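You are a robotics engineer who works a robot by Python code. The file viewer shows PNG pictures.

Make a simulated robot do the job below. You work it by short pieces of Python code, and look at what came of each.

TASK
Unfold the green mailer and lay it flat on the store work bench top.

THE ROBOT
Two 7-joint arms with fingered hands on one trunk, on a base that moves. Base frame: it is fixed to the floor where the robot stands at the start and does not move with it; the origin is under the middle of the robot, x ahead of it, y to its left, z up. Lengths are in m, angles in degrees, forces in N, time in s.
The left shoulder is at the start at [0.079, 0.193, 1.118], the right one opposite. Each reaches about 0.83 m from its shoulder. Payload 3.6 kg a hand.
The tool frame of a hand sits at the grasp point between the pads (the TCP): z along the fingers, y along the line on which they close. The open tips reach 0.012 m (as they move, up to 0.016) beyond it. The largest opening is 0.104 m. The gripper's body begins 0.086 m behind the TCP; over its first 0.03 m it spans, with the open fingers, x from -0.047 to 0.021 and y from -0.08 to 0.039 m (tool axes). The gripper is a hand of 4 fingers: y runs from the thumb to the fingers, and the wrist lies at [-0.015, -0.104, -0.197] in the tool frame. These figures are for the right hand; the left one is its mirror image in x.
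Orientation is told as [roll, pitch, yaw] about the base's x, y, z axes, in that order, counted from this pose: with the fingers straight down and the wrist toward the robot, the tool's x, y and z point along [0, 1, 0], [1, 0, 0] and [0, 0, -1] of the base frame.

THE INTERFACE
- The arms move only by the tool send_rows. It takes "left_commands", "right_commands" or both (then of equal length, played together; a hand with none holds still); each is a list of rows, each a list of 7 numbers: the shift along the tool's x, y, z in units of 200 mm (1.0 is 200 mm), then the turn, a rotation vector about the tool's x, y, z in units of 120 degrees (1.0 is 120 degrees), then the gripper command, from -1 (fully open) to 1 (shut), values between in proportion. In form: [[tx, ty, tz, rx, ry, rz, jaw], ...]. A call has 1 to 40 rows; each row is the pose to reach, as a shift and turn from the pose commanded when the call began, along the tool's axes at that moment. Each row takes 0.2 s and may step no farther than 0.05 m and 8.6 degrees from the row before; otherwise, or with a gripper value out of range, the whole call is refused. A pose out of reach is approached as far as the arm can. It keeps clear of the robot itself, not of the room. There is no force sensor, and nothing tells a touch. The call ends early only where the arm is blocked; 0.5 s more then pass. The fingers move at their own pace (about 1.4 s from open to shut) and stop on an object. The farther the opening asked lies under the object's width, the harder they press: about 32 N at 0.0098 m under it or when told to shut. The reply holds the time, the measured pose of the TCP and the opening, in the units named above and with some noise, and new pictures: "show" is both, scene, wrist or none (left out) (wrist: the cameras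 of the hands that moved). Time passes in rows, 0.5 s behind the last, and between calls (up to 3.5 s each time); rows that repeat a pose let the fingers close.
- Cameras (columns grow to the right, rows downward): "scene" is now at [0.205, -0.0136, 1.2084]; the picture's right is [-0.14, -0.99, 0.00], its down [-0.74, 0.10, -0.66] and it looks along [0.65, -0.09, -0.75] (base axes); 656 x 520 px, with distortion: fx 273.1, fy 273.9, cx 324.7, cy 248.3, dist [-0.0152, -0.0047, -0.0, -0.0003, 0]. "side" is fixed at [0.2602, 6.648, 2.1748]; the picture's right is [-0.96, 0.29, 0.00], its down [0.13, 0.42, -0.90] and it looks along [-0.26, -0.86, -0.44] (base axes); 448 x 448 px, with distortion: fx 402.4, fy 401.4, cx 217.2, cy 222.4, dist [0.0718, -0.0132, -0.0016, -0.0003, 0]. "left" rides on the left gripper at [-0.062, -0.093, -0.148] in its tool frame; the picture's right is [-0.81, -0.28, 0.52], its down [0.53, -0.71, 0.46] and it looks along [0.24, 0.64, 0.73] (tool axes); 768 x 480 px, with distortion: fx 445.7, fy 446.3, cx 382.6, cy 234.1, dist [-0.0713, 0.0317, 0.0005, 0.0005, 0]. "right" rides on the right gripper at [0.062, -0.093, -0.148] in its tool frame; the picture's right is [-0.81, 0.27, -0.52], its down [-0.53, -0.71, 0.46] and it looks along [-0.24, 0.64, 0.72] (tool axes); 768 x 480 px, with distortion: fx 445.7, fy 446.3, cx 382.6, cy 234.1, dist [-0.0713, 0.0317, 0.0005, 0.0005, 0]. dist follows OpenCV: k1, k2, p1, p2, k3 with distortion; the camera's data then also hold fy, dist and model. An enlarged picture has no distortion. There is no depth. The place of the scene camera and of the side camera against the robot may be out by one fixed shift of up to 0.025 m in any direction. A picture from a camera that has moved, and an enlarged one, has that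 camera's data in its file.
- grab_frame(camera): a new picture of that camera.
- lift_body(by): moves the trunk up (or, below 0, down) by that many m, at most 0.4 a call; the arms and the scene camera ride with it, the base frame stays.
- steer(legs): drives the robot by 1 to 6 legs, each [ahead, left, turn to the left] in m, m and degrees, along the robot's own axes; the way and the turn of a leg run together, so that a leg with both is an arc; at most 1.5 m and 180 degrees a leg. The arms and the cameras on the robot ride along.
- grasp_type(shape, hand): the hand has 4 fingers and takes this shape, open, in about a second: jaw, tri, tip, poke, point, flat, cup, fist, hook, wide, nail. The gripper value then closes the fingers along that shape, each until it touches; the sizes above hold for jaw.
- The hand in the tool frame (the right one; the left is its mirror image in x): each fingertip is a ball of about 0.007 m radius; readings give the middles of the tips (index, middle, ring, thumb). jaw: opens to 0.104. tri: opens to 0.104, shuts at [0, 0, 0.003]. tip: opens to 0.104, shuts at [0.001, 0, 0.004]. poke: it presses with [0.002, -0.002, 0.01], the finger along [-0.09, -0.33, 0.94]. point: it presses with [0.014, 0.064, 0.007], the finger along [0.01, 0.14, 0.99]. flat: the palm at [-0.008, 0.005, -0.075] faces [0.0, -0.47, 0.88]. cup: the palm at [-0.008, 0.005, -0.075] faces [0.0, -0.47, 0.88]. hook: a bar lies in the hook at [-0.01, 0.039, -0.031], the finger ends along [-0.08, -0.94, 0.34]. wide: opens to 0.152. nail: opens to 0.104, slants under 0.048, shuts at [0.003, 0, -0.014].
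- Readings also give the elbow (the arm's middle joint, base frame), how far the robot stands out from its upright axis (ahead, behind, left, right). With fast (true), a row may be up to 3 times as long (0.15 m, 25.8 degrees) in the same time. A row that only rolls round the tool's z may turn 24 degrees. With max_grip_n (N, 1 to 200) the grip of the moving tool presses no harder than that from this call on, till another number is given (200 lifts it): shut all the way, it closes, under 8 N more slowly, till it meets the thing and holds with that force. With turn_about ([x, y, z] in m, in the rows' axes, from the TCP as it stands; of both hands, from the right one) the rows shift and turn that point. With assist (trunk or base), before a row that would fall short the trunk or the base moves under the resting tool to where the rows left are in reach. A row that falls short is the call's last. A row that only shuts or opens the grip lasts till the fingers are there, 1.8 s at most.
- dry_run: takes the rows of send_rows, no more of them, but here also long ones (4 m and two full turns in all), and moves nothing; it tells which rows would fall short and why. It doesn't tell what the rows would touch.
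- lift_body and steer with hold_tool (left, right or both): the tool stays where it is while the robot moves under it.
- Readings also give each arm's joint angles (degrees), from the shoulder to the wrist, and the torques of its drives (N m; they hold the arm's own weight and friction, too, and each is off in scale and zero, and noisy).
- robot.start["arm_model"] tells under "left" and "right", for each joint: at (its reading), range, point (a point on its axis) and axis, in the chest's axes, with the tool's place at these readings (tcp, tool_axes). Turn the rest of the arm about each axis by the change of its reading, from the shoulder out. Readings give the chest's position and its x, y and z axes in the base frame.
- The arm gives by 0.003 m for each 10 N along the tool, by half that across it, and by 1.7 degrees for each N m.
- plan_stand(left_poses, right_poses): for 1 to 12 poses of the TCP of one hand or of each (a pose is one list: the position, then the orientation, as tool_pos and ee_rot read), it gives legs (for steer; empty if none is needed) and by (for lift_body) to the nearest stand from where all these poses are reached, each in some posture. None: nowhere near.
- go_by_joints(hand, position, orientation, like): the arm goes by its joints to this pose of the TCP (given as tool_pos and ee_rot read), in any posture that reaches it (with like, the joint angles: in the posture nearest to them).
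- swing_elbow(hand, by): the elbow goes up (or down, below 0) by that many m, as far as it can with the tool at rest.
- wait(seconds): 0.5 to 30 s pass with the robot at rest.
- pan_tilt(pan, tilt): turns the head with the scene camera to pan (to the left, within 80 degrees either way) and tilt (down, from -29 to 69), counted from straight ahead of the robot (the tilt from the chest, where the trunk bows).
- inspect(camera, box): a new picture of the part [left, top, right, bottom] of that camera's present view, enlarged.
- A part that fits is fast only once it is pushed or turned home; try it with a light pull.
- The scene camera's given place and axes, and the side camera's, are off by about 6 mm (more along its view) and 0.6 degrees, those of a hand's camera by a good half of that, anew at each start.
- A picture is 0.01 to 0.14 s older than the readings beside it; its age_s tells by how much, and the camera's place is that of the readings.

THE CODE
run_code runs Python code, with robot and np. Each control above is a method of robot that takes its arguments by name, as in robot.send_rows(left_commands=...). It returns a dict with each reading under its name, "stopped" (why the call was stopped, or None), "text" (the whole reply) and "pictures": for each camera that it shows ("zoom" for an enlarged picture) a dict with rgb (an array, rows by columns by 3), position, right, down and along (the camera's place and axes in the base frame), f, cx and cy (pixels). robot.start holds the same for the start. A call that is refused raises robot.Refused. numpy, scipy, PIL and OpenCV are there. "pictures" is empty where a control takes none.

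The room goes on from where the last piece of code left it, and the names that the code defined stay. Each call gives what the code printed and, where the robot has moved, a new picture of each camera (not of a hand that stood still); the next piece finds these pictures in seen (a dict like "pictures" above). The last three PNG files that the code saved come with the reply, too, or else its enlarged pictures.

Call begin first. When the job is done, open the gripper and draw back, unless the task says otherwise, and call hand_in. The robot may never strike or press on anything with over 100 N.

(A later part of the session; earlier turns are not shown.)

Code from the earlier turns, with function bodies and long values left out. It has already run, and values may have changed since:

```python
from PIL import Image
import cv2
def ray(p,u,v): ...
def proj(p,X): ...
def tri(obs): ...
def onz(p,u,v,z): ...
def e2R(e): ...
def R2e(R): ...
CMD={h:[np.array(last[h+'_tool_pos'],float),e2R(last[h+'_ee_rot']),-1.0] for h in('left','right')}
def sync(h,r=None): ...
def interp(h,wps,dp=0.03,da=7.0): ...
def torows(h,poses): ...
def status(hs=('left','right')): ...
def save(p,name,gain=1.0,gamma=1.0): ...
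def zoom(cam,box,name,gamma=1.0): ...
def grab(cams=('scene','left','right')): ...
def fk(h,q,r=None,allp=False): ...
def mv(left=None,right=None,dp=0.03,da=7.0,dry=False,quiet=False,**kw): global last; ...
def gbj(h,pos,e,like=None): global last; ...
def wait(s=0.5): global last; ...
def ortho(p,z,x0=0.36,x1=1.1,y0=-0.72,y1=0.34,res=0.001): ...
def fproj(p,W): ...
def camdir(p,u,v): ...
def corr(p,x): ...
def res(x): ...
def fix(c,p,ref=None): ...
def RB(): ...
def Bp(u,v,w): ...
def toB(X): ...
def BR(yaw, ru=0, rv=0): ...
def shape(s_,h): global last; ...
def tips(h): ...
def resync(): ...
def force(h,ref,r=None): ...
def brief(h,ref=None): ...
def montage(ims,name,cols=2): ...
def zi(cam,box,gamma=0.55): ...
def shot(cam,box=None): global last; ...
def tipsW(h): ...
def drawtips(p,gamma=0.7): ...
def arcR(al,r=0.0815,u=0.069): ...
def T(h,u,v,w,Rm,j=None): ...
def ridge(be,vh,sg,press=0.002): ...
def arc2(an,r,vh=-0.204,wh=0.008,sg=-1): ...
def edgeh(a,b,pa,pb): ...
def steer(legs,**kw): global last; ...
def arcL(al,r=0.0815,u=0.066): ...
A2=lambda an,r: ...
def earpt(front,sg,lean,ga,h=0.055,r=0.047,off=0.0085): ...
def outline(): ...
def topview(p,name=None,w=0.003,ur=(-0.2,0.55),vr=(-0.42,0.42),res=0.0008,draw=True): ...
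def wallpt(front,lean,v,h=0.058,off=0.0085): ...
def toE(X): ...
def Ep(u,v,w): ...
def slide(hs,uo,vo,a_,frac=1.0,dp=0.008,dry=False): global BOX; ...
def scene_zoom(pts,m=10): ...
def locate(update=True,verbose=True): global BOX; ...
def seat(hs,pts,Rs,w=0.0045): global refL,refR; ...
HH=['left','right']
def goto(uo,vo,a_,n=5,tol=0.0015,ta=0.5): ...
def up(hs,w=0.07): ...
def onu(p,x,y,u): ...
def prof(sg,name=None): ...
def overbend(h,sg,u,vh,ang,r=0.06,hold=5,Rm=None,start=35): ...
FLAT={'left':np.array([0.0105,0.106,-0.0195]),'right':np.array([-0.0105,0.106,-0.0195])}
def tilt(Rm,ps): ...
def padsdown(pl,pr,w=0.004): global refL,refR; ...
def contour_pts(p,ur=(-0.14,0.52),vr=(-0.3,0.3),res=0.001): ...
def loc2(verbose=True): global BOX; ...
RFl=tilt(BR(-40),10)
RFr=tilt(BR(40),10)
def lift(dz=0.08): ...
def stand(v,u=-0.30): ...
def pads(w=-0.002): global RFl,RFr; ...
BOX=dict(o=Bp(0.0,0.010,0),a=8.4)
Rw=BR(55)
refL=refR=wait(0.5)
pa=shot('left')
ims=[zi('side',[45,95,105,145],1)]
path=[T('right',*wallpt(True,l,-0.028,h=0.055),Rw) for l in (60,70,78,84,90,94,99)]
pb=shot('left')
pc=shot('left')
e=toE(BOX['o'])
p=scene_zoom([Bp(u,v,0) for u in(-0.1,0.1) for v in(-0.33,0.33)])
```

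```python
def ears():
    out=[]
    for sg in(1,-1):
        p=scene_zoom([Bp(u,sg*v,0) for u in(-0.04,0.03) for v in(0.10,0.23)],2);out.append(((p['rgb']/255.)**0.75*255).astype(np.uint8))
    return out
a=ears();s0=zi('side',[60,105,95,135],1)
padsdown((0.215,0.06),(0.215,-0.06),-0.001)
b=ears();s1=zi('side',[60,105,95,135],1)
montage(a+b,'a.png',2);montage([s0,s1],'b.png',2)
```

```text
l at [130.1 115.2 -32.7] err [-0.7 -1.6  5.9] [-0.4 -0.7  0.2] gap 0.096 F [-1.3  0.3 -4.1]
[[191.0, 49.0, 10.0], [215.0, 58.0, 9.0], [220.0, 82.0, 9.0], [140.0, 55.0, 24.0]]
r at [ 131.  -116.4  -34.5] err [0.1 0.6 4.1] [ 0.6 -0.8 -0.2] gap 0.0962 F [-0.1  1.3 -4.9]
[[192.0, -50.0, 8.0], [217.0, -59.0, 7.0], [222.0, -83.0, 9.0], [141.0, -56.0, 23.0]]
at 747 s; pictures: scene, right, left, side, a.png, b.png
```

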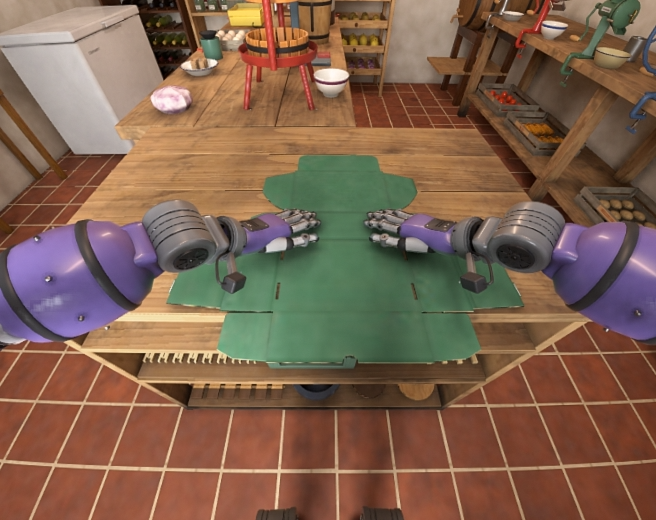

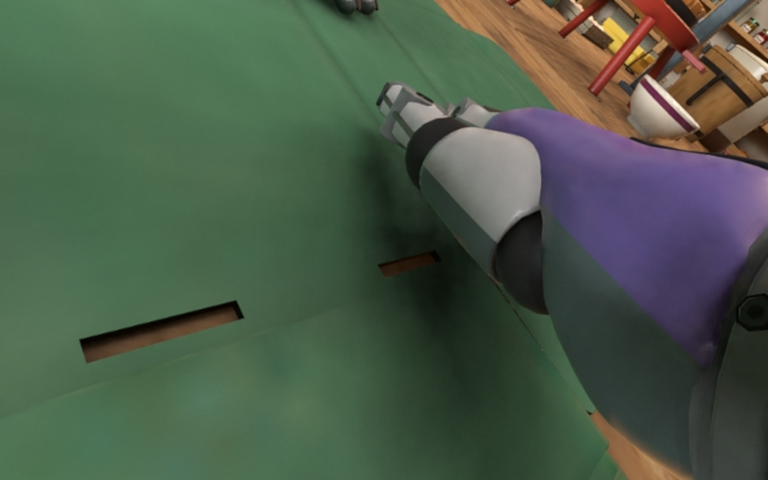

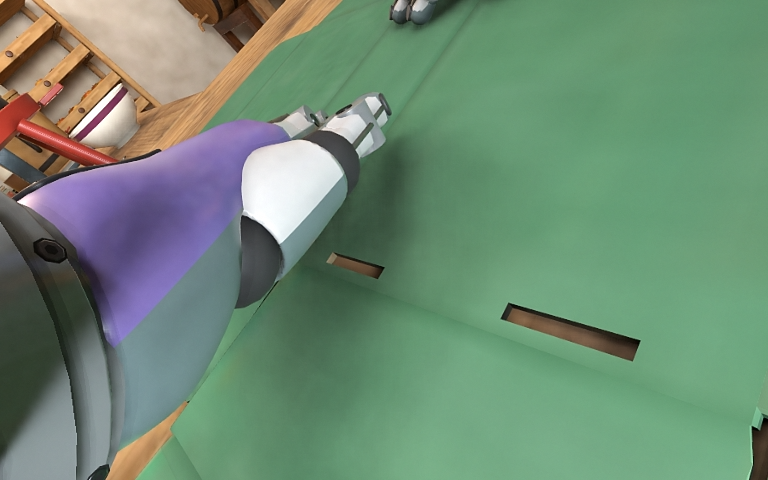

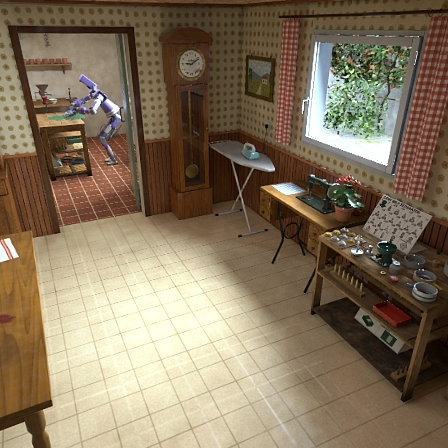

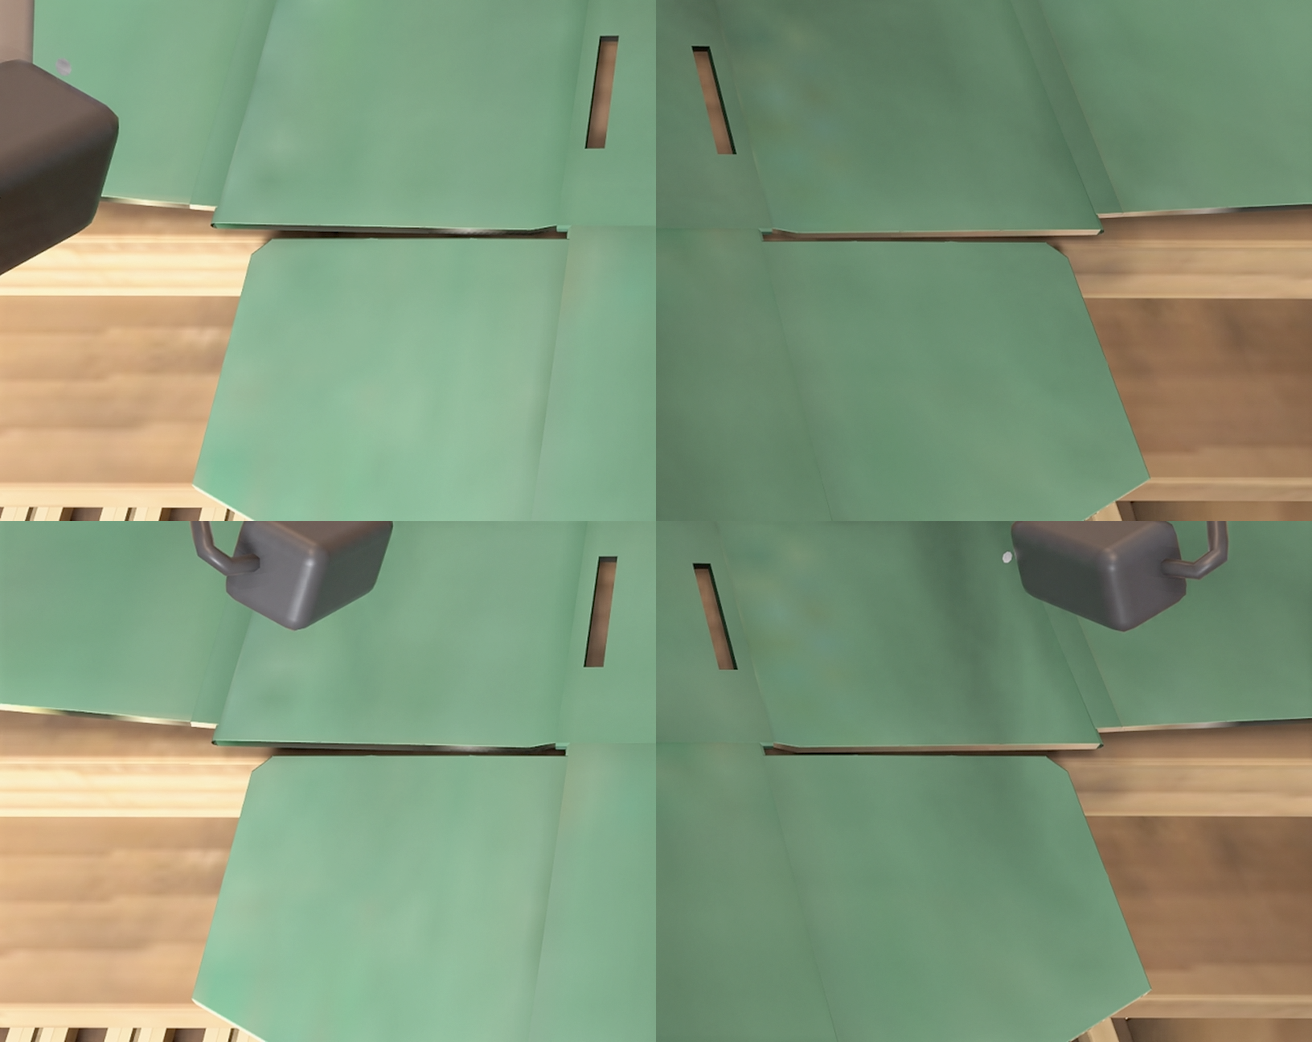

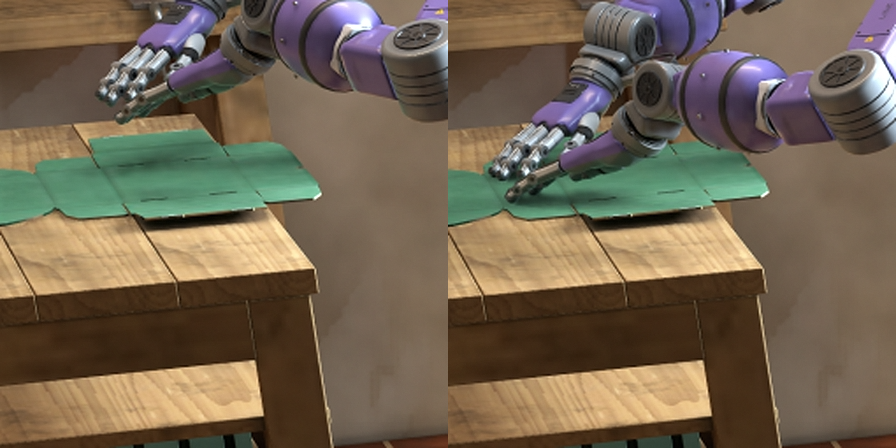

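```python
e=toE(BOX['o']);slide(HH,e[0]+0.03,e[1],8.4,dp=0.003)
for h in HH: brief(h,refL)
locate()
montage(ears(),'a.png',2)
```

```text
l at [132.1 114.9 -32.4] err [ 1.2 -1.9  6.2] [-0.6 -1.2 -0.3] gap 0.0 F [-1.6  2.8 -4.7]
r at [ 130.3 -116.   -32.6] err [-0.6  1.   6. ] [ 0.6 -1.2  0.3] gap 0.0962 F [ 0.2 -0.9 -4.8]
4 slots; shift [-13.5   6.6] turn -1.74 res 0.7 -> bench [ 0.0119 -0.5576] 6.66
at 750 s; pictures: scene, right, left, side, a.png
```

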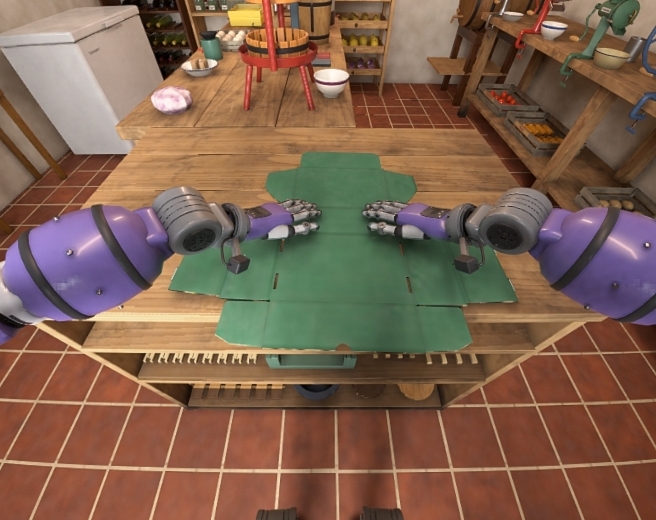

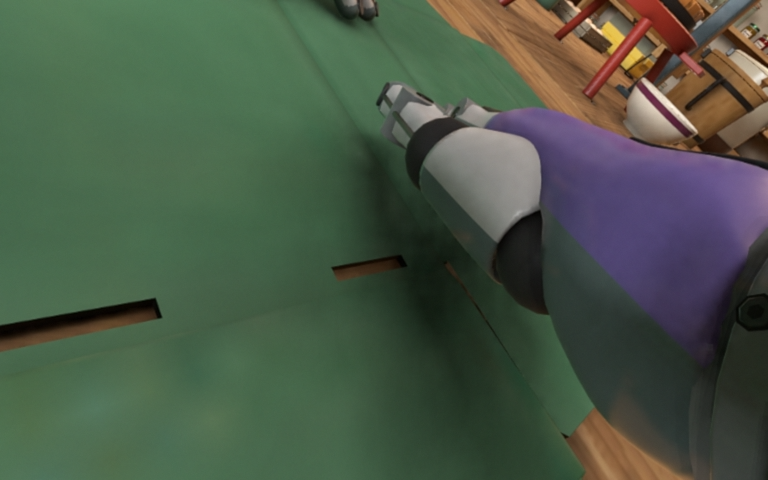

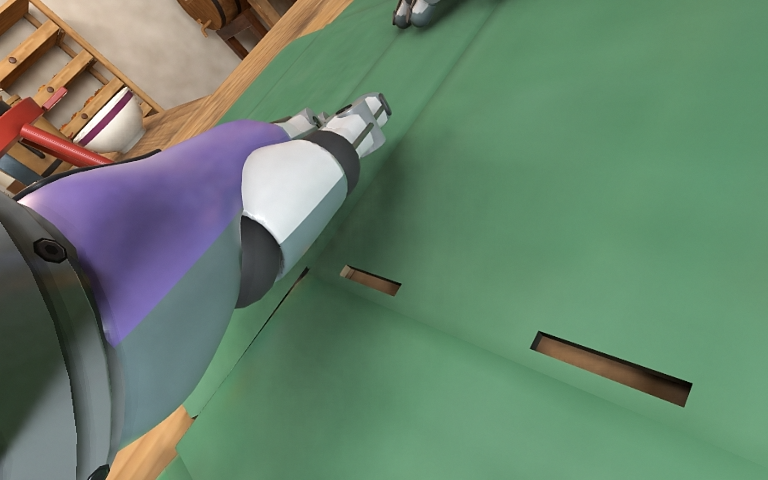

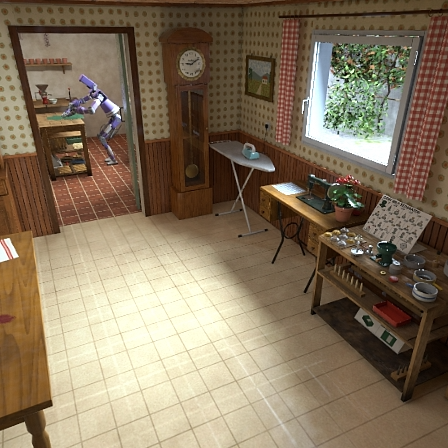

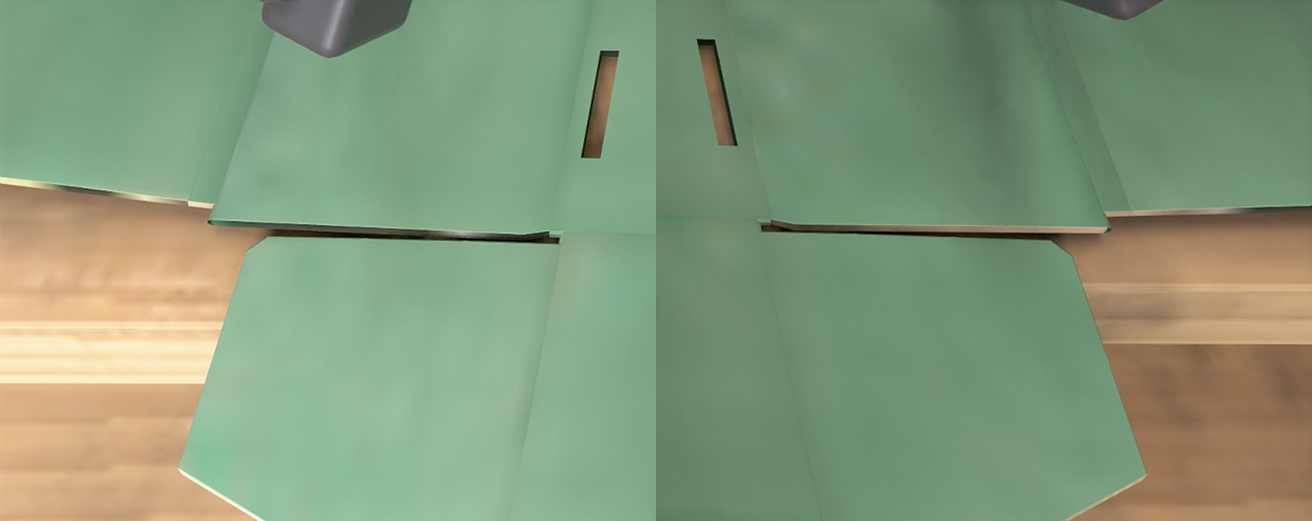

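```python
lift(0.012);lift(0.05)
pads()
slide(HH,0.115,-0.515,8.4,dp=0.006)
for h in HH: brief(h,refL)
lift(0.012);lift(0.09);locate()
p=shot('scene');topview(p,'top.png',draw=False)
```

```text
l at [ 50.8 116.3 -35.8] err [-0.1 -0.6  3.8] [-0.8 -1.  -0.2] gap 0.0 F [-0.4  1.6 -5.3]
[[111.0, 50.0, 8.0], [135.0, 59.0, 6.0], [142.0, 82.0, 9.0], [60.0, 56.0, 22.0]]
r at [  49.5 -115.1  -36.9] err [-1.4  1.8  2.7] [ 0.7 -0.8  0.3] gap 0.0 F [-0.3  0.5 -6.1]
[[111.0, -48.0, 6.0], [134.0, -58.0, 6.0], [141.0, -81.0, 6.0], [59.0, -55.0, 20.0]]
l at [ 51.8 112.2 -34.6] err [ 1.  -4.7  5. ] [-0.6 -1.5 -0.4] gap 0.0 F [-3.2  4.6 -4.2]
r at [  50.1 -117.   -34.5] err [-0.7 -0.1  5.1] [ 0.9 -1.6  0.1] gap 0.096 F [ 0.5  0.4 -5.2]
4 slots; shift [-13.6  -2.3] turn -2.29 res 1.3 -> bench [ 0.1014 -0.5173] 6.11
at 764 s; pictures: scene, right, left, side, top.png
```

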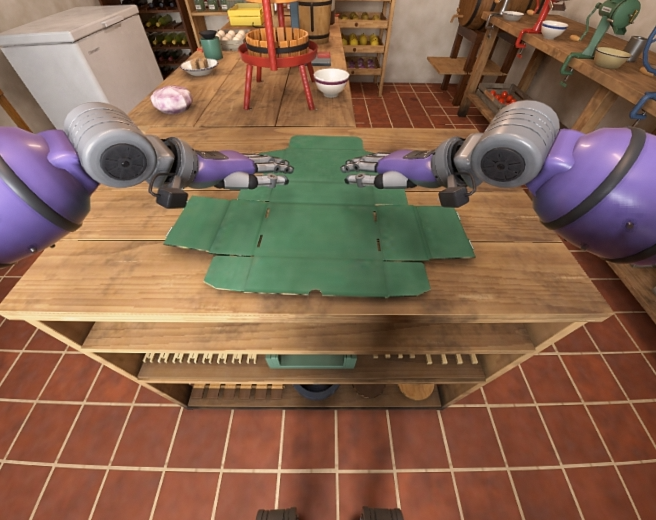

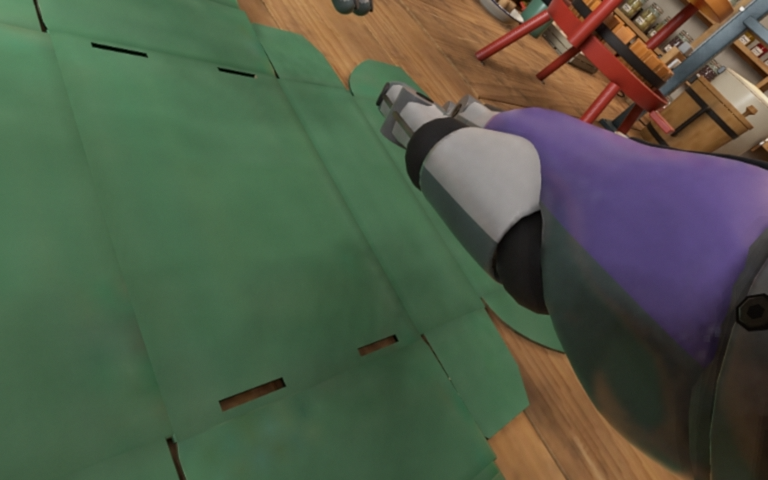

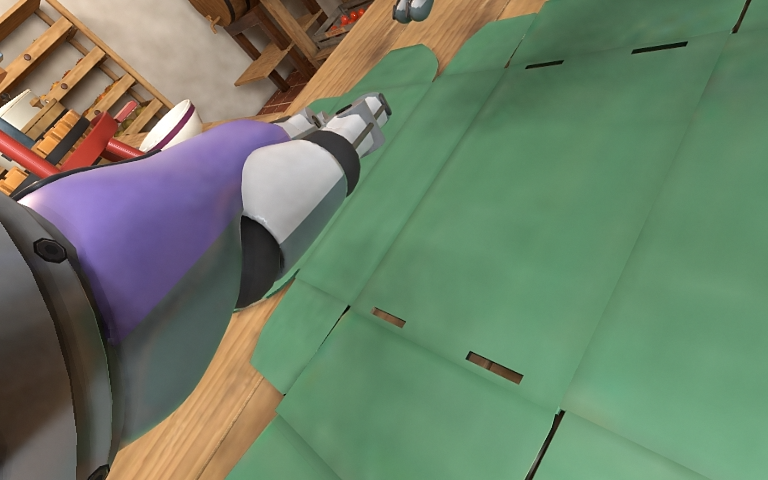

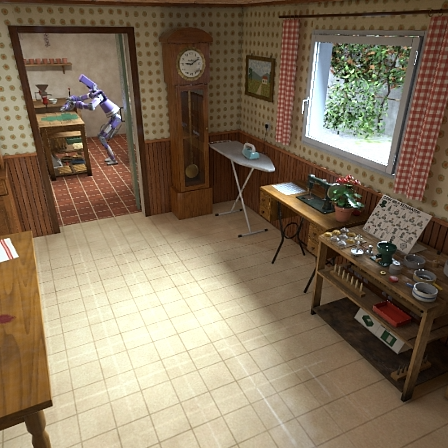

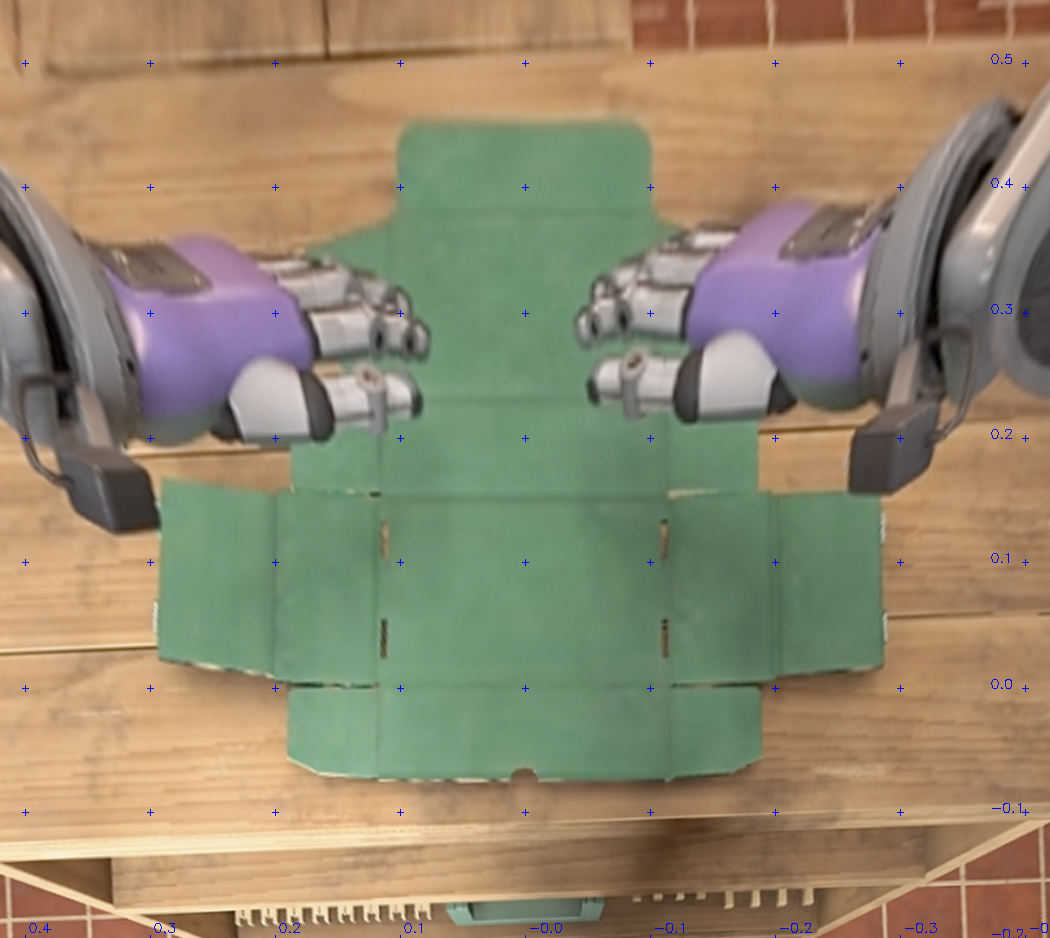

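```python
wp=dict(left=[T('left',0.0,0.30,0.14,tilt(BR(-15),10))],right=[T('right',0.0,-0.30,0.14,tilt(BR(15),10))])
mv(**wp,dry=True)
```

```text
right hand would fall short: row 9 (row 9: joint 4 at its end (1 is at the shoulder); short by 0.028 m and 3.0 degrees; the last pose is in reach with the trunk moved by 0.05 m; with assist the robot looks for a place from which the rows are in reach)
left fingertips at the last pose, as now bent (base frame): [[0.498, 0.032, 0.965], [0.512, 0.053, 0.962], [0.507, 0.076, 0.964], [0.451, 0.011, 0.98]]
right fingertips at the last pose, as now bent (base frame): [[0.557, -0.526, 0.965], [0.576, -0.543, 0.961], [0.575, -0.566, 0.965], [0.507, -0.515, 0.98]]
at 764 s; pictures: scene, side
```

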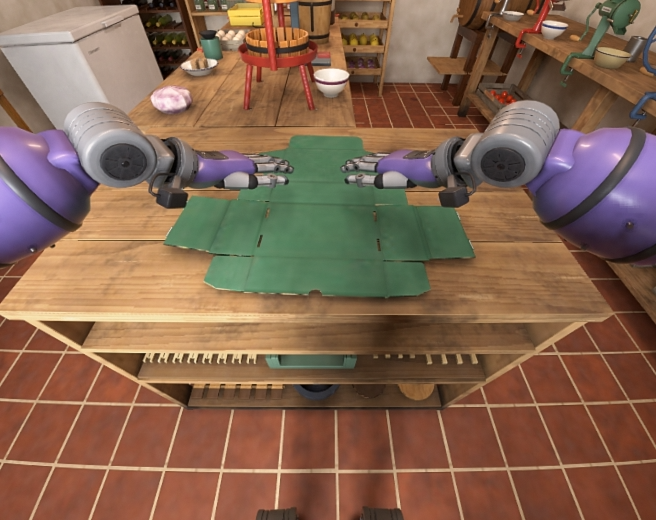

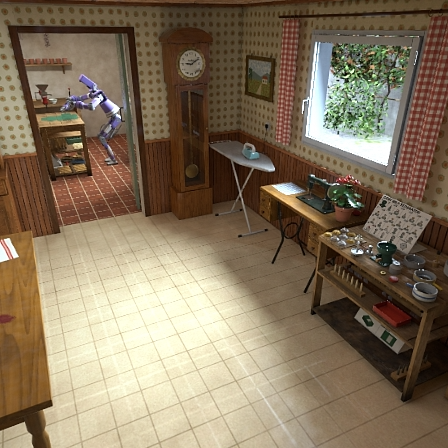

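```python
stand(-0.52,-0.50);locate()
wp=dict(left=[T('left',0.0,0.40,0.10,tilt(BR(-25),10))],right=[T('right',0.0,-0.40,0.10,tilt(BR(25),10))])
if mv(**wp,dry=True):
    mv(**wp,quiet=True,dp=0.025);wait(20);wait(20)
    locate()
    pl=shot('left');pr=shot('right')
    sl=scene_zoom([Bp(u,v,w) for u in(-0.08,0.24) for v in(0.1,0.31) for w in(0,0.03)],3)
    sr=scene_zoom([Bp(u,-v,w) for u in(-0.08,0.24) for v in(0.1,0.31) for w in(0,0.03)],3)
    montage([sl['rgb'],sr['rgb']],'a.png',2)
    sf=scene_zoom([Bp(u,v,w) for u in(0.15,0.48) for v in(-0.2,0.2) for w in(0,0.03)],3);Image.fromarray(sf['rgb']).save('b.png')
    Image.fromarray(zi('side',[36,105,90,140],1)).resize((1100,1100),Image.BICUBIC).save('c.png')
```

```text
None [-0.0522, -0.3379, 8.2] [0.671, 0.274, 0.51, 0.483]
2 slots; shift [2.4 0.5] turn 0.0 res 0.3 -> bench [ 0.1038 -0.517 ] 6.11
every row is in reach
left fingertips at the last pose, as now bent (base frame): [[0.485, 0.136, 0.924], [0.503, 0.154, 0.921], [0.502, 0.177, 0.923], [0.435, 0.123, 0.938]]
right fingertips at the last pose, as now bent (base frame): [[0.567, -0.628, 0.925], [0.589, -0.642, 0.921], [0.592, -0.665, 0.925], [0.516, -0.626, 0.94]]
4 slots; shift [-1.9 -0.1] turn 0.02 res 1.7 -> bench [ 0.1019 -0.517 ] 6.12
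at 810 s; pictures: scene, right, left, side, a.png, b.png, c.png
```

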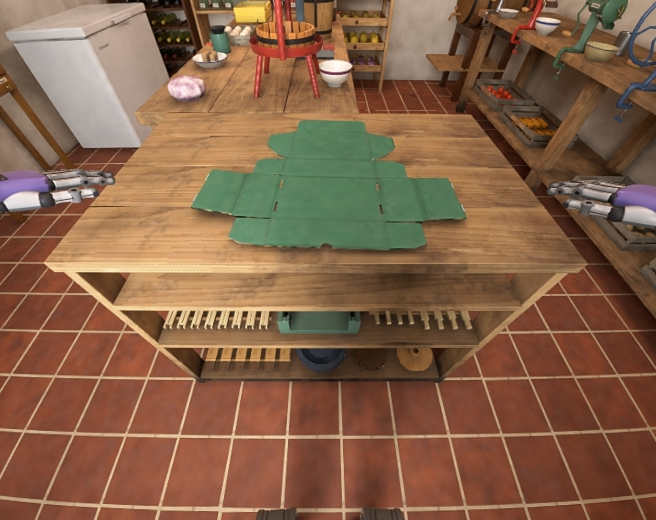

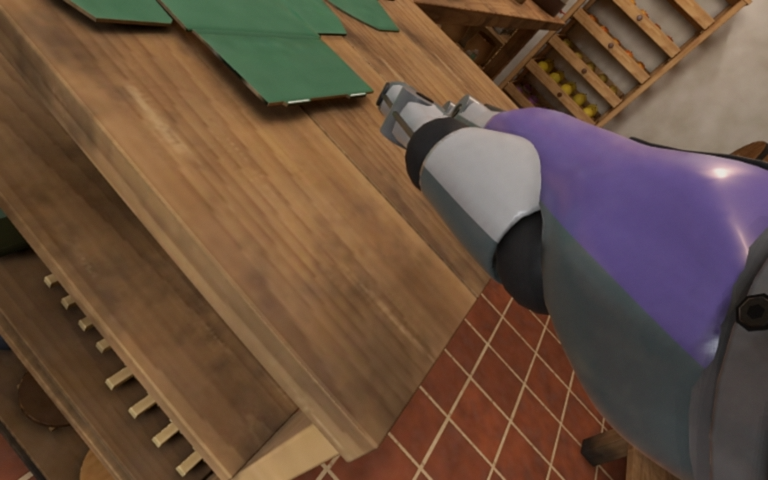

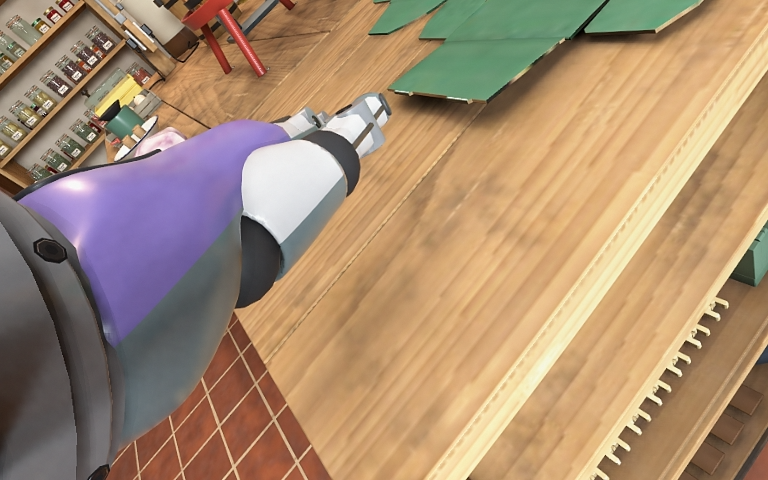

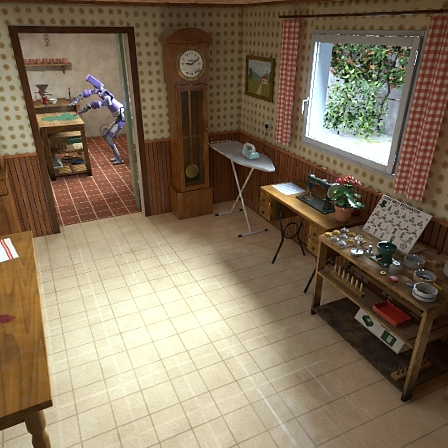

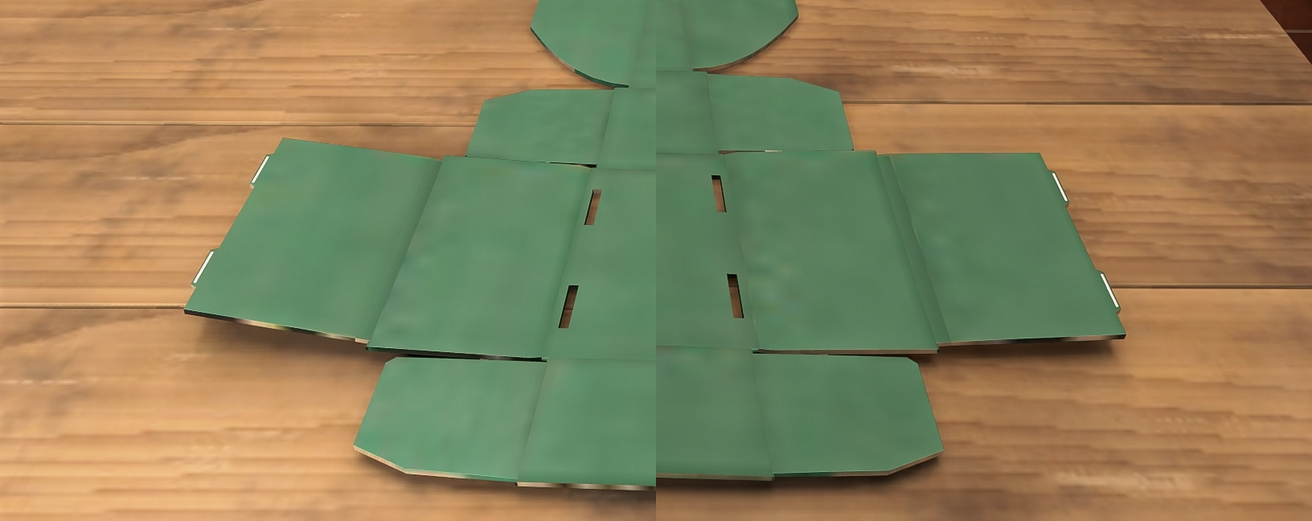

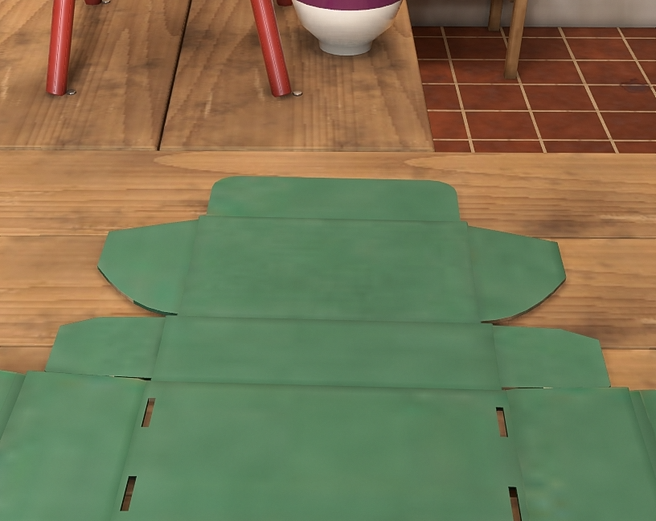

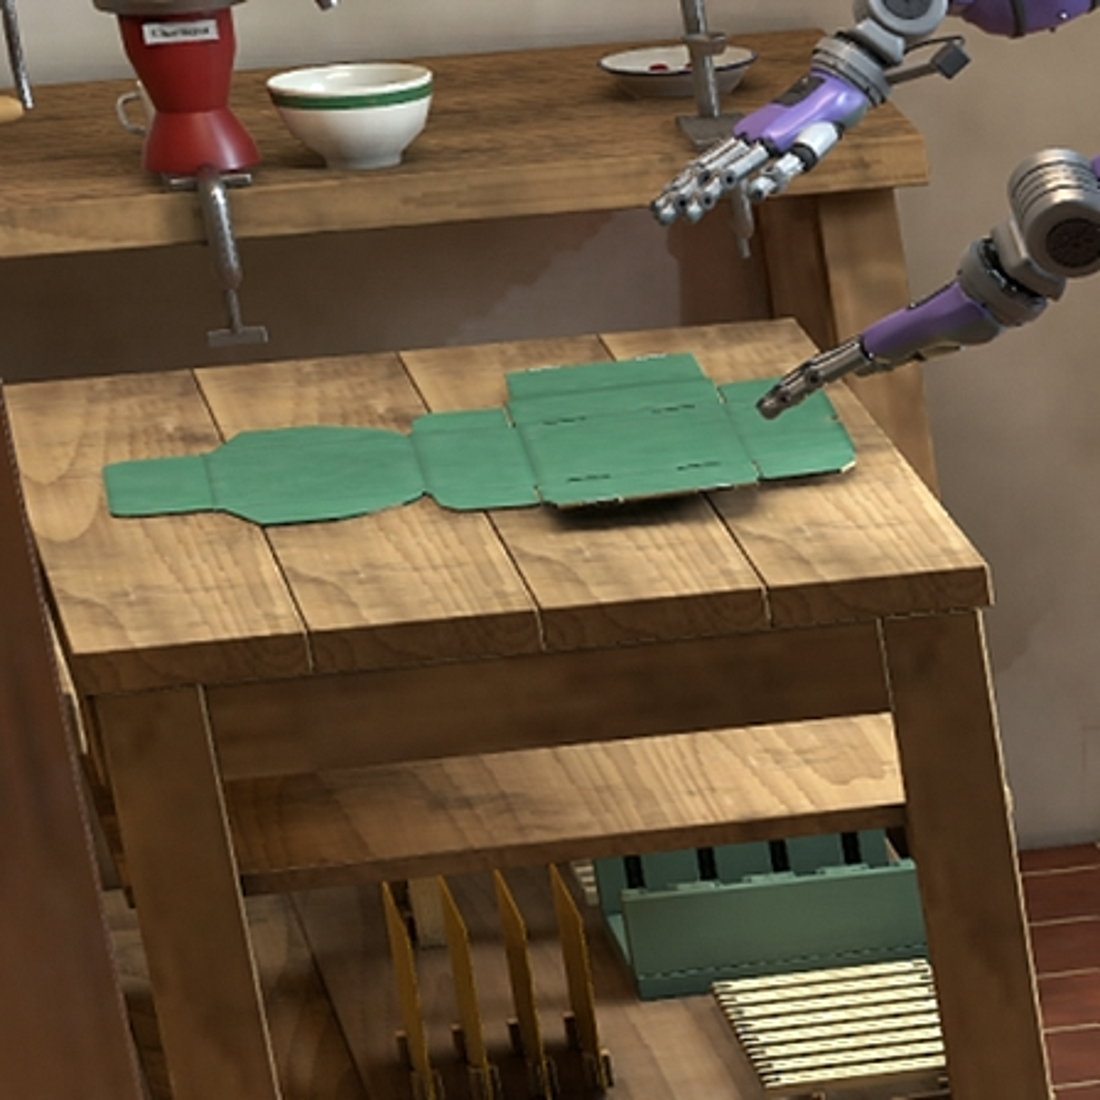

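```python
print('L front',edgeh(sl,pl,(184,310),(487,99)))
print('L rear',edgeh(sl,pl,(283,138),(388,87)))
print('L mid front',edgeh(sl,pl,(368,347),(572,38)))
print('L ear rear corner',edgeh(sl,pl,(382,364),(586,30)))
print('L ear front corner',edgeh(sl,pl,(354,445),(656,29)))
print('R front',edgeh(sr,pr,(1126-656,335),(268,103)))
print('R rear',edgeh(sr,pr,(1041-656,152),(373,90)))
print('R ear rear corner',edgeh(sr,pr,(917-656,363),(171,19)))
print('R ear front corner',edgeh(sr,pr,(943-656,450),(99,20)))
print('L backear',edgeh(sl,pl,(466,156),(447,40)), edgeh(sl,pl,(483,100),(419,37)))
print('R backear',edgeh(sr,pr,(838-656,91),(346,33)))
print('L wing',edgeh(sf,pl,(98,266),(369,33)),'R wing',edgeh(sf,pr,(566,277),(398,28)))
```

```text
L front (array([  7.7, 277.7,  23.6]), [0.0021, 0.0021])
L rear (array([148.6, 277.8,  20. ]), [0.0021, 0.0021])
L mid front (array([  1.2, 196.5,   9.4]), [0.0012, 0.0012])
L ear rear corner (array([ -6.6, 188.4,   8.7]), [0.0028, 0.0028])
L ear front corner (array([-57.1, 187.3,   8.4]), [0.0019, 0.0019])
R front (array([   5.6, -278.1,   17. ]), [0.0011, 0.0011])
R rear (array([ 145.1, -278. ,   14.2]), [0.0006, 0.0006])
R ear rear corner (array([  -7.6, -186.4,   10.1]), [0.0019, 0.0019])
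R ear front corner (array([ -57.8, -187.6,    8.5]), [0.0015, 0.0015])
L backear (array([165.7, 188.6,   0.5]), [0.0022, 0.0022]) (array([214.3, 188.2,   4.7]), [0.0021, 0.0021])
R backear (array([ 212.4, -186.6,    4.3]), [0.0005, 0.0005])
L wing (array([321.9, 183.9,   2.5]), [0.0129, 0.0129]) R wing (array([ 315.4, -182.4,    5. ]), [0.0113, 0.0113])
at 810 s; pictures: none, as the robot has not moved
```

```python
def both():
    a=scene_zoom([Bp(u,v,w) for u in(-0.02,0.03) for v in(0.18,0.30) for w in(0,0.035)],2)
    b=scene_zoom([Bp(u,-v,w) for u in(-0.02,0.03) for v in(0.18,0.30) for w in(0,0.035)],2)
    return a,b
def mark(p,sg):
    im=((p['rgb']/255.)**0.75*255).astype(np.uint8).copy()
    for w in(0.003,0.013,0.023,0.033):
        q=proj(p,[Bp(0.006,sg*0.279,w)])[0];cv2.drawMarker(im,(int(round(q[0])),int(round(q[1]))),(255,0,0),cv2.MARKER_CROSS,9,1)
    return im
a0,b0=both();wait(30);wait(30);a1,b1=both()
montage([mark(a0,1),mark(b0,-1),mark(a1,1),mark(b1,-1)],'a.png',2)
```

```text
at 870 s; pictures: scene, side, a.png
```

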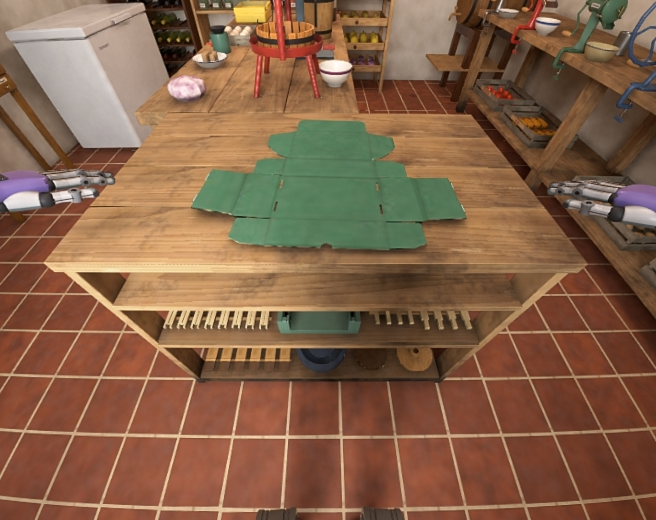

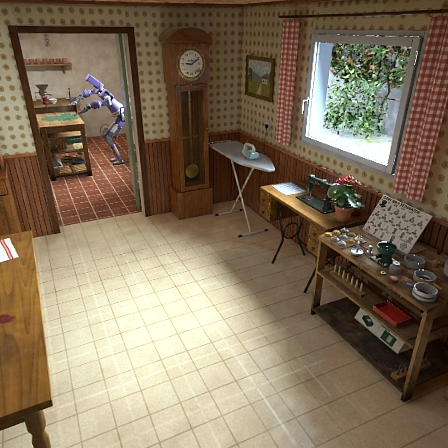

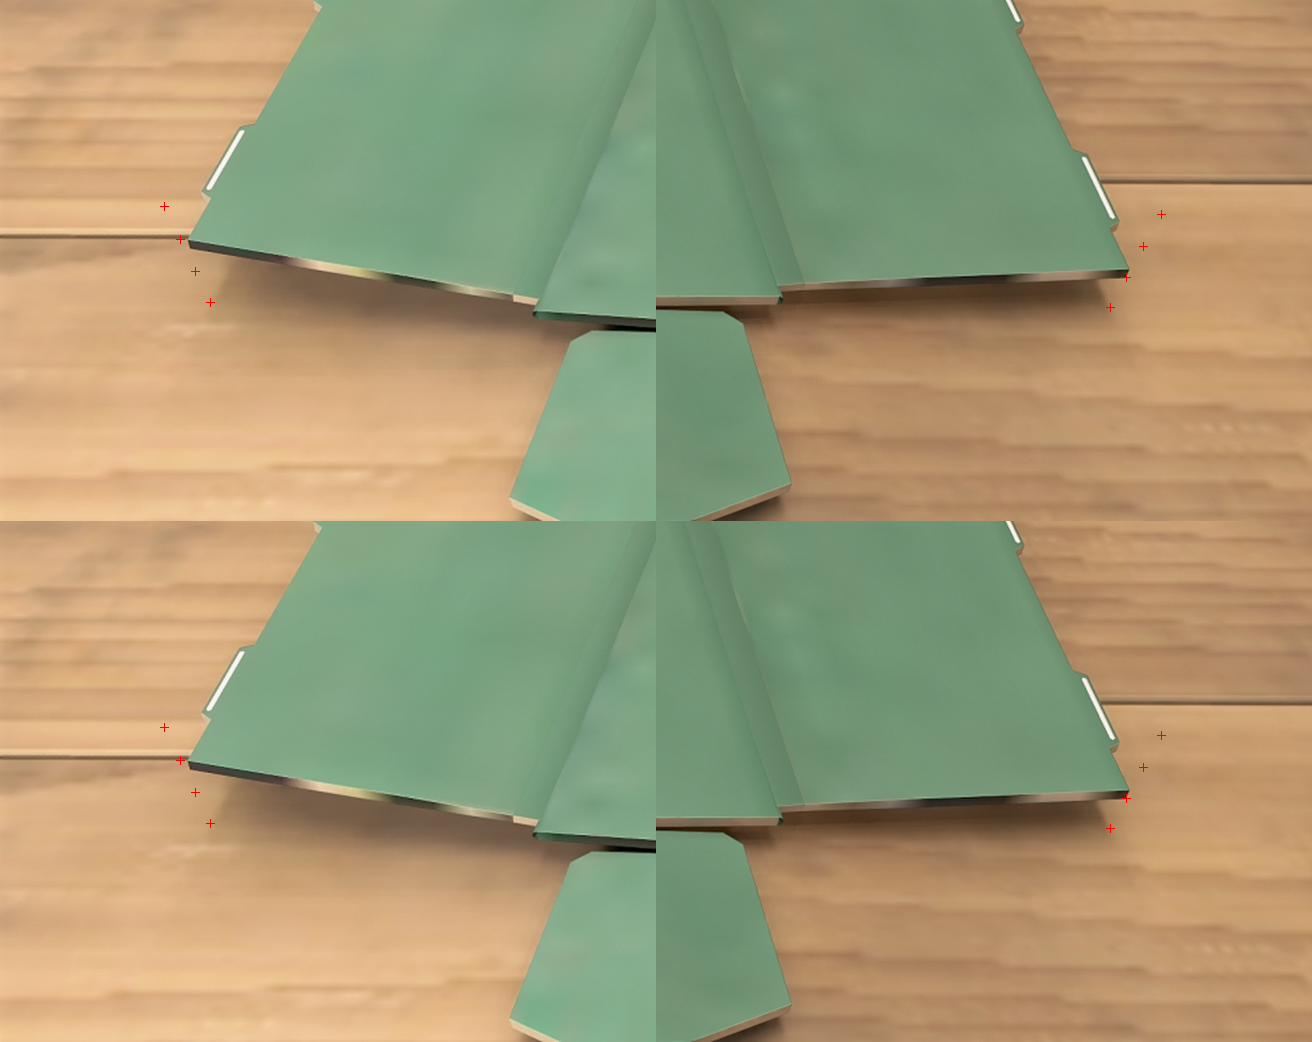

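```python
mv(left=[T('left',0.03,0.12,0.10,RFl)],right=[T('right',0.03,-0.12,0.10,RFr)],quiet=True,dp=0.025)
stand(-0.43,-0.37)
mv(left=[T('left',0.135,0.06,0.10,RFl)],right=[T('right',0.135,-0.06,0.10,RFr)],quiet=True,dp=0.025)
locate();pads()
if slide(HH,0.112,-0.33,9.5,dry=True):
    slide(HH,0.112,-0.33,9.5,dp=0.006)
    for h in HH: brief(h,refL)
    lift(0.012);lift(0.08);locate()
```

```text
None [0.0696, -0.2257, 8.7] [0.657, 0.273, 0.531, 0.532]
4 slots; shift [-0.1 -0.8] turn 0.05 res 1.4 -> bench [ 0.1017 -0.5179] 6.18
l at [ 50.8 116.9 -35.8] err [-0.1 -0.   3.8] [-0.4 -0.7  0. ] gap 0.0 F [-1.5  0.6 -4.4]
[[113.0, 50.0, 8.0], [136.0, 59.0, 6.0], [142.0, 83.0, 7.0], [60.0, 56.0, 21.0]]
r at [  49.6 -118.2  -35. ] err [-1.3 -1.3  4.6] [ 0.6 -1.   0.1] gap 0.096 F [-1.   0.2 -3.9]
[[110.0, -52.0, 8.0], [135.0, -61.0, 8.0], [140.0, -83.0, 9.0], [59.0, -58.0, 22.0]]
every row is in reach
left fingertips at the last pose, as now bent (base frame): [[0.629, 0.009, 0.825], [0.651, 0.022, 0.823], [0.652, 0.047, 0.824], [0.576, 0.007, 0.838]]
right fingertips at the last pose, as now bent (base frame): [[0.645, -0.09, 0.823], [0.671, -0.096, 0.822], [0.68, -0.117, 0.823], [0.596, -0.105, 0.837]]
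l at [ 50.9 113.5 -34. ] err [ 0.1 -3.3  5.6] [-0.7 -1.3 -0.3] gap 0.0 F [-4.8  6.  -3.7]
r at [  52.4 -118.   -32.4] err [ 1.6 -1.1  7.2] [ 0.9 -1.2 -0.5] gap 0.096 F [-1.2  2.9 -6.9]
4 slots; shift [-3.6 -1. ] turn -1.2 res 1.6 -> bench [ 0.1084 -0.3311] 8.3
at 891 s; pictures: scene, right, left, side, 1060_zoom.png, 1070_zoom.png
```

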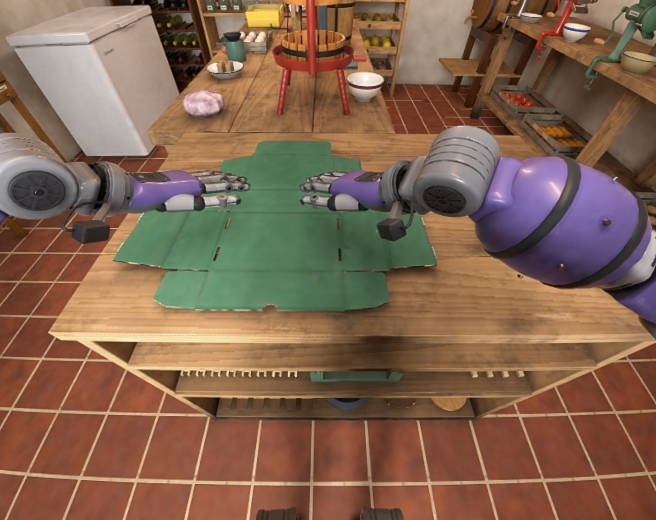

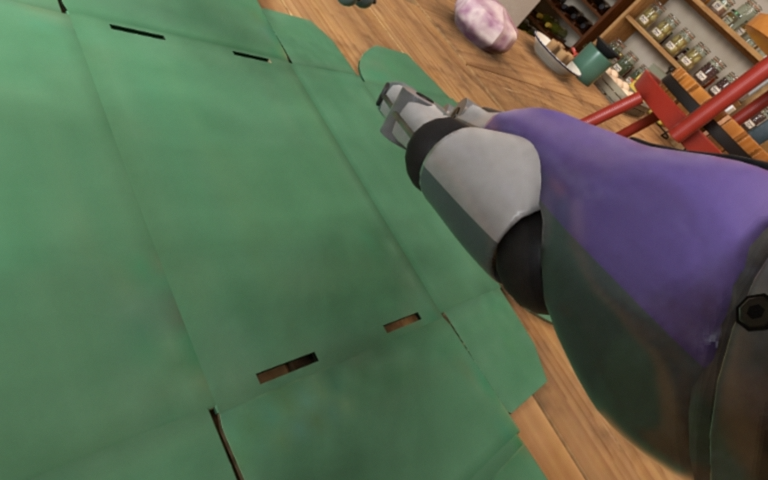

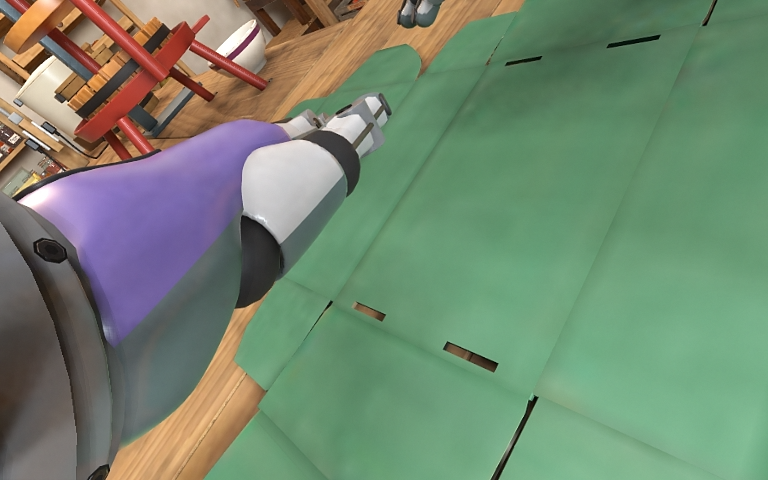

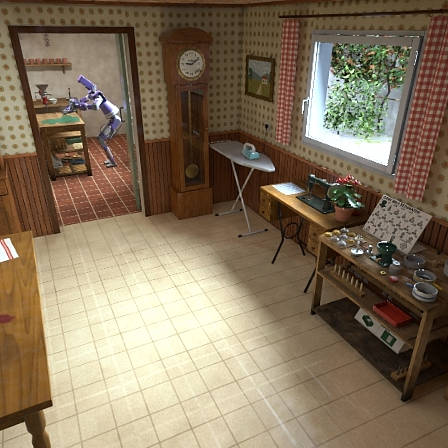

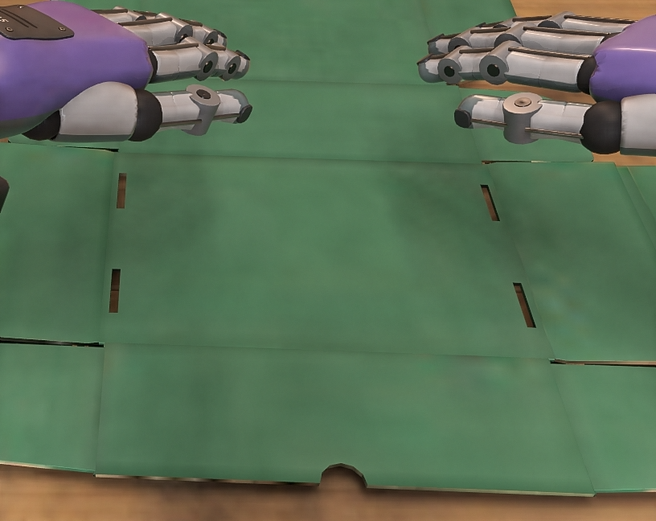

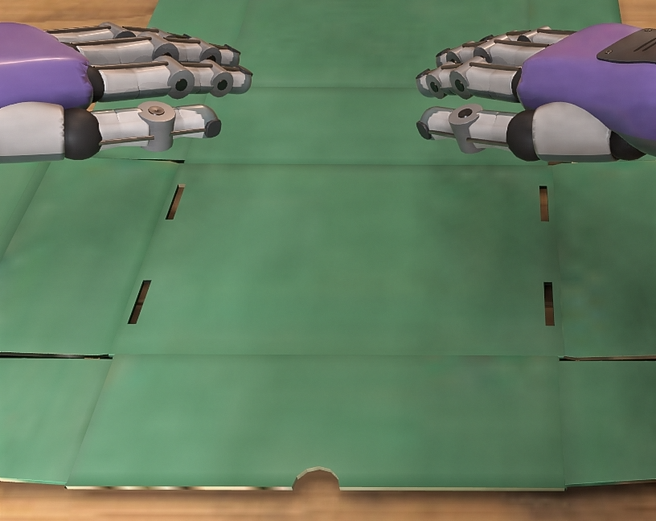

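```python
mv(left=[T('left',0.135,-0.03,0.10,RFl)],right=[T('right',0.135,-0.15,0.10,RFr)],quiet=True,dp=0.025)
stand(-0.20,-0.37)
mv(left=[T('left',0.135,0.06,0.10,RFl)],right=[T('right',0.135,-0.06,0.10,RFr)],quiet=True,dp=0.025)
locate();pads()
if slide(HH,0.112,-0.185,9.2,dry=True):
    slide(HH,0.112,-0.185,9.2,dp=0.006)
    for h in HH: brief(h,refL)
    lift(0.012);lift(0.08);locate()
    p=shot('scene');topview(p,'top.png',ur=(-0.15,0.3),vr=(-0.1,0.35),res=0.0005,w=0.0)
```

```text
None [0.0322, 0.0045, 8.4] [0.628, 0.273, 0.518, 0.506]
4 slots; shift [ 1.3 -0.7] turn 0.25 res 1.6 -> bench [ 0.1097 -0.3318] 8.55
l at [ 51.4 116.3 -36.1] err [ 0.5 -0.6  3.5] [-0.7 -1.1  0.1] gap 0.0956 F [-1.3  0.8 -5.8]
[[113.0, 49.0, 8.0], [137.0, 59.0, 7.0], [142.0, 83.0, 7.0], [60.0, 56.0, 21.0]]
r at [  50.4 -117.9  -37.3] err [-0.5 -1.   2.3] [ 0.8 -1.3 -0.1] gap 0.0 F [ 1.5  1.6 -8.8]
[[111.0, -51.0, 7.0], [136.0, -60.0, 6.0], [142.0, -84.0, 7.0], [60.0, -58.0, 20.0]]
every row is in reach
left fingertips at the last pose, as now bent (base frame): [[0.61, 0.152, 0.824], [0.632, 0.165, 0.822], [0.633, 0.189, 0.824], [0.558, 0.15, 0.838]]
right fingertips at the last pose, as now bent (base frame): [[0.625, 0.054, 0.822], [0.651, 0.049, 0.822], [0.661, 0.027, 0.822], [0.575, 0.039, 0.836]]
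l at [ 49.5 114.1 -33.5] err [-1.4 -2.8  6.1] [-0.5 -1.4 -0.6] gap 0.0956 F [-5.3  5.8 -4.8]
r at [  52.7 -118.6  -35.9] err [ 1.8 -1.7  3.7] [ 1.3 -2.  -0.6] gap 0.0958 F [  1.6   5.8 -13. ]
4 slots; shift [-4.4 -4.8] turn 0.44 res 1.4 -> bench [ 0.1076 -0.1899] 9.64
at 909 s; pictures: scene, right, left, side, top.png
```

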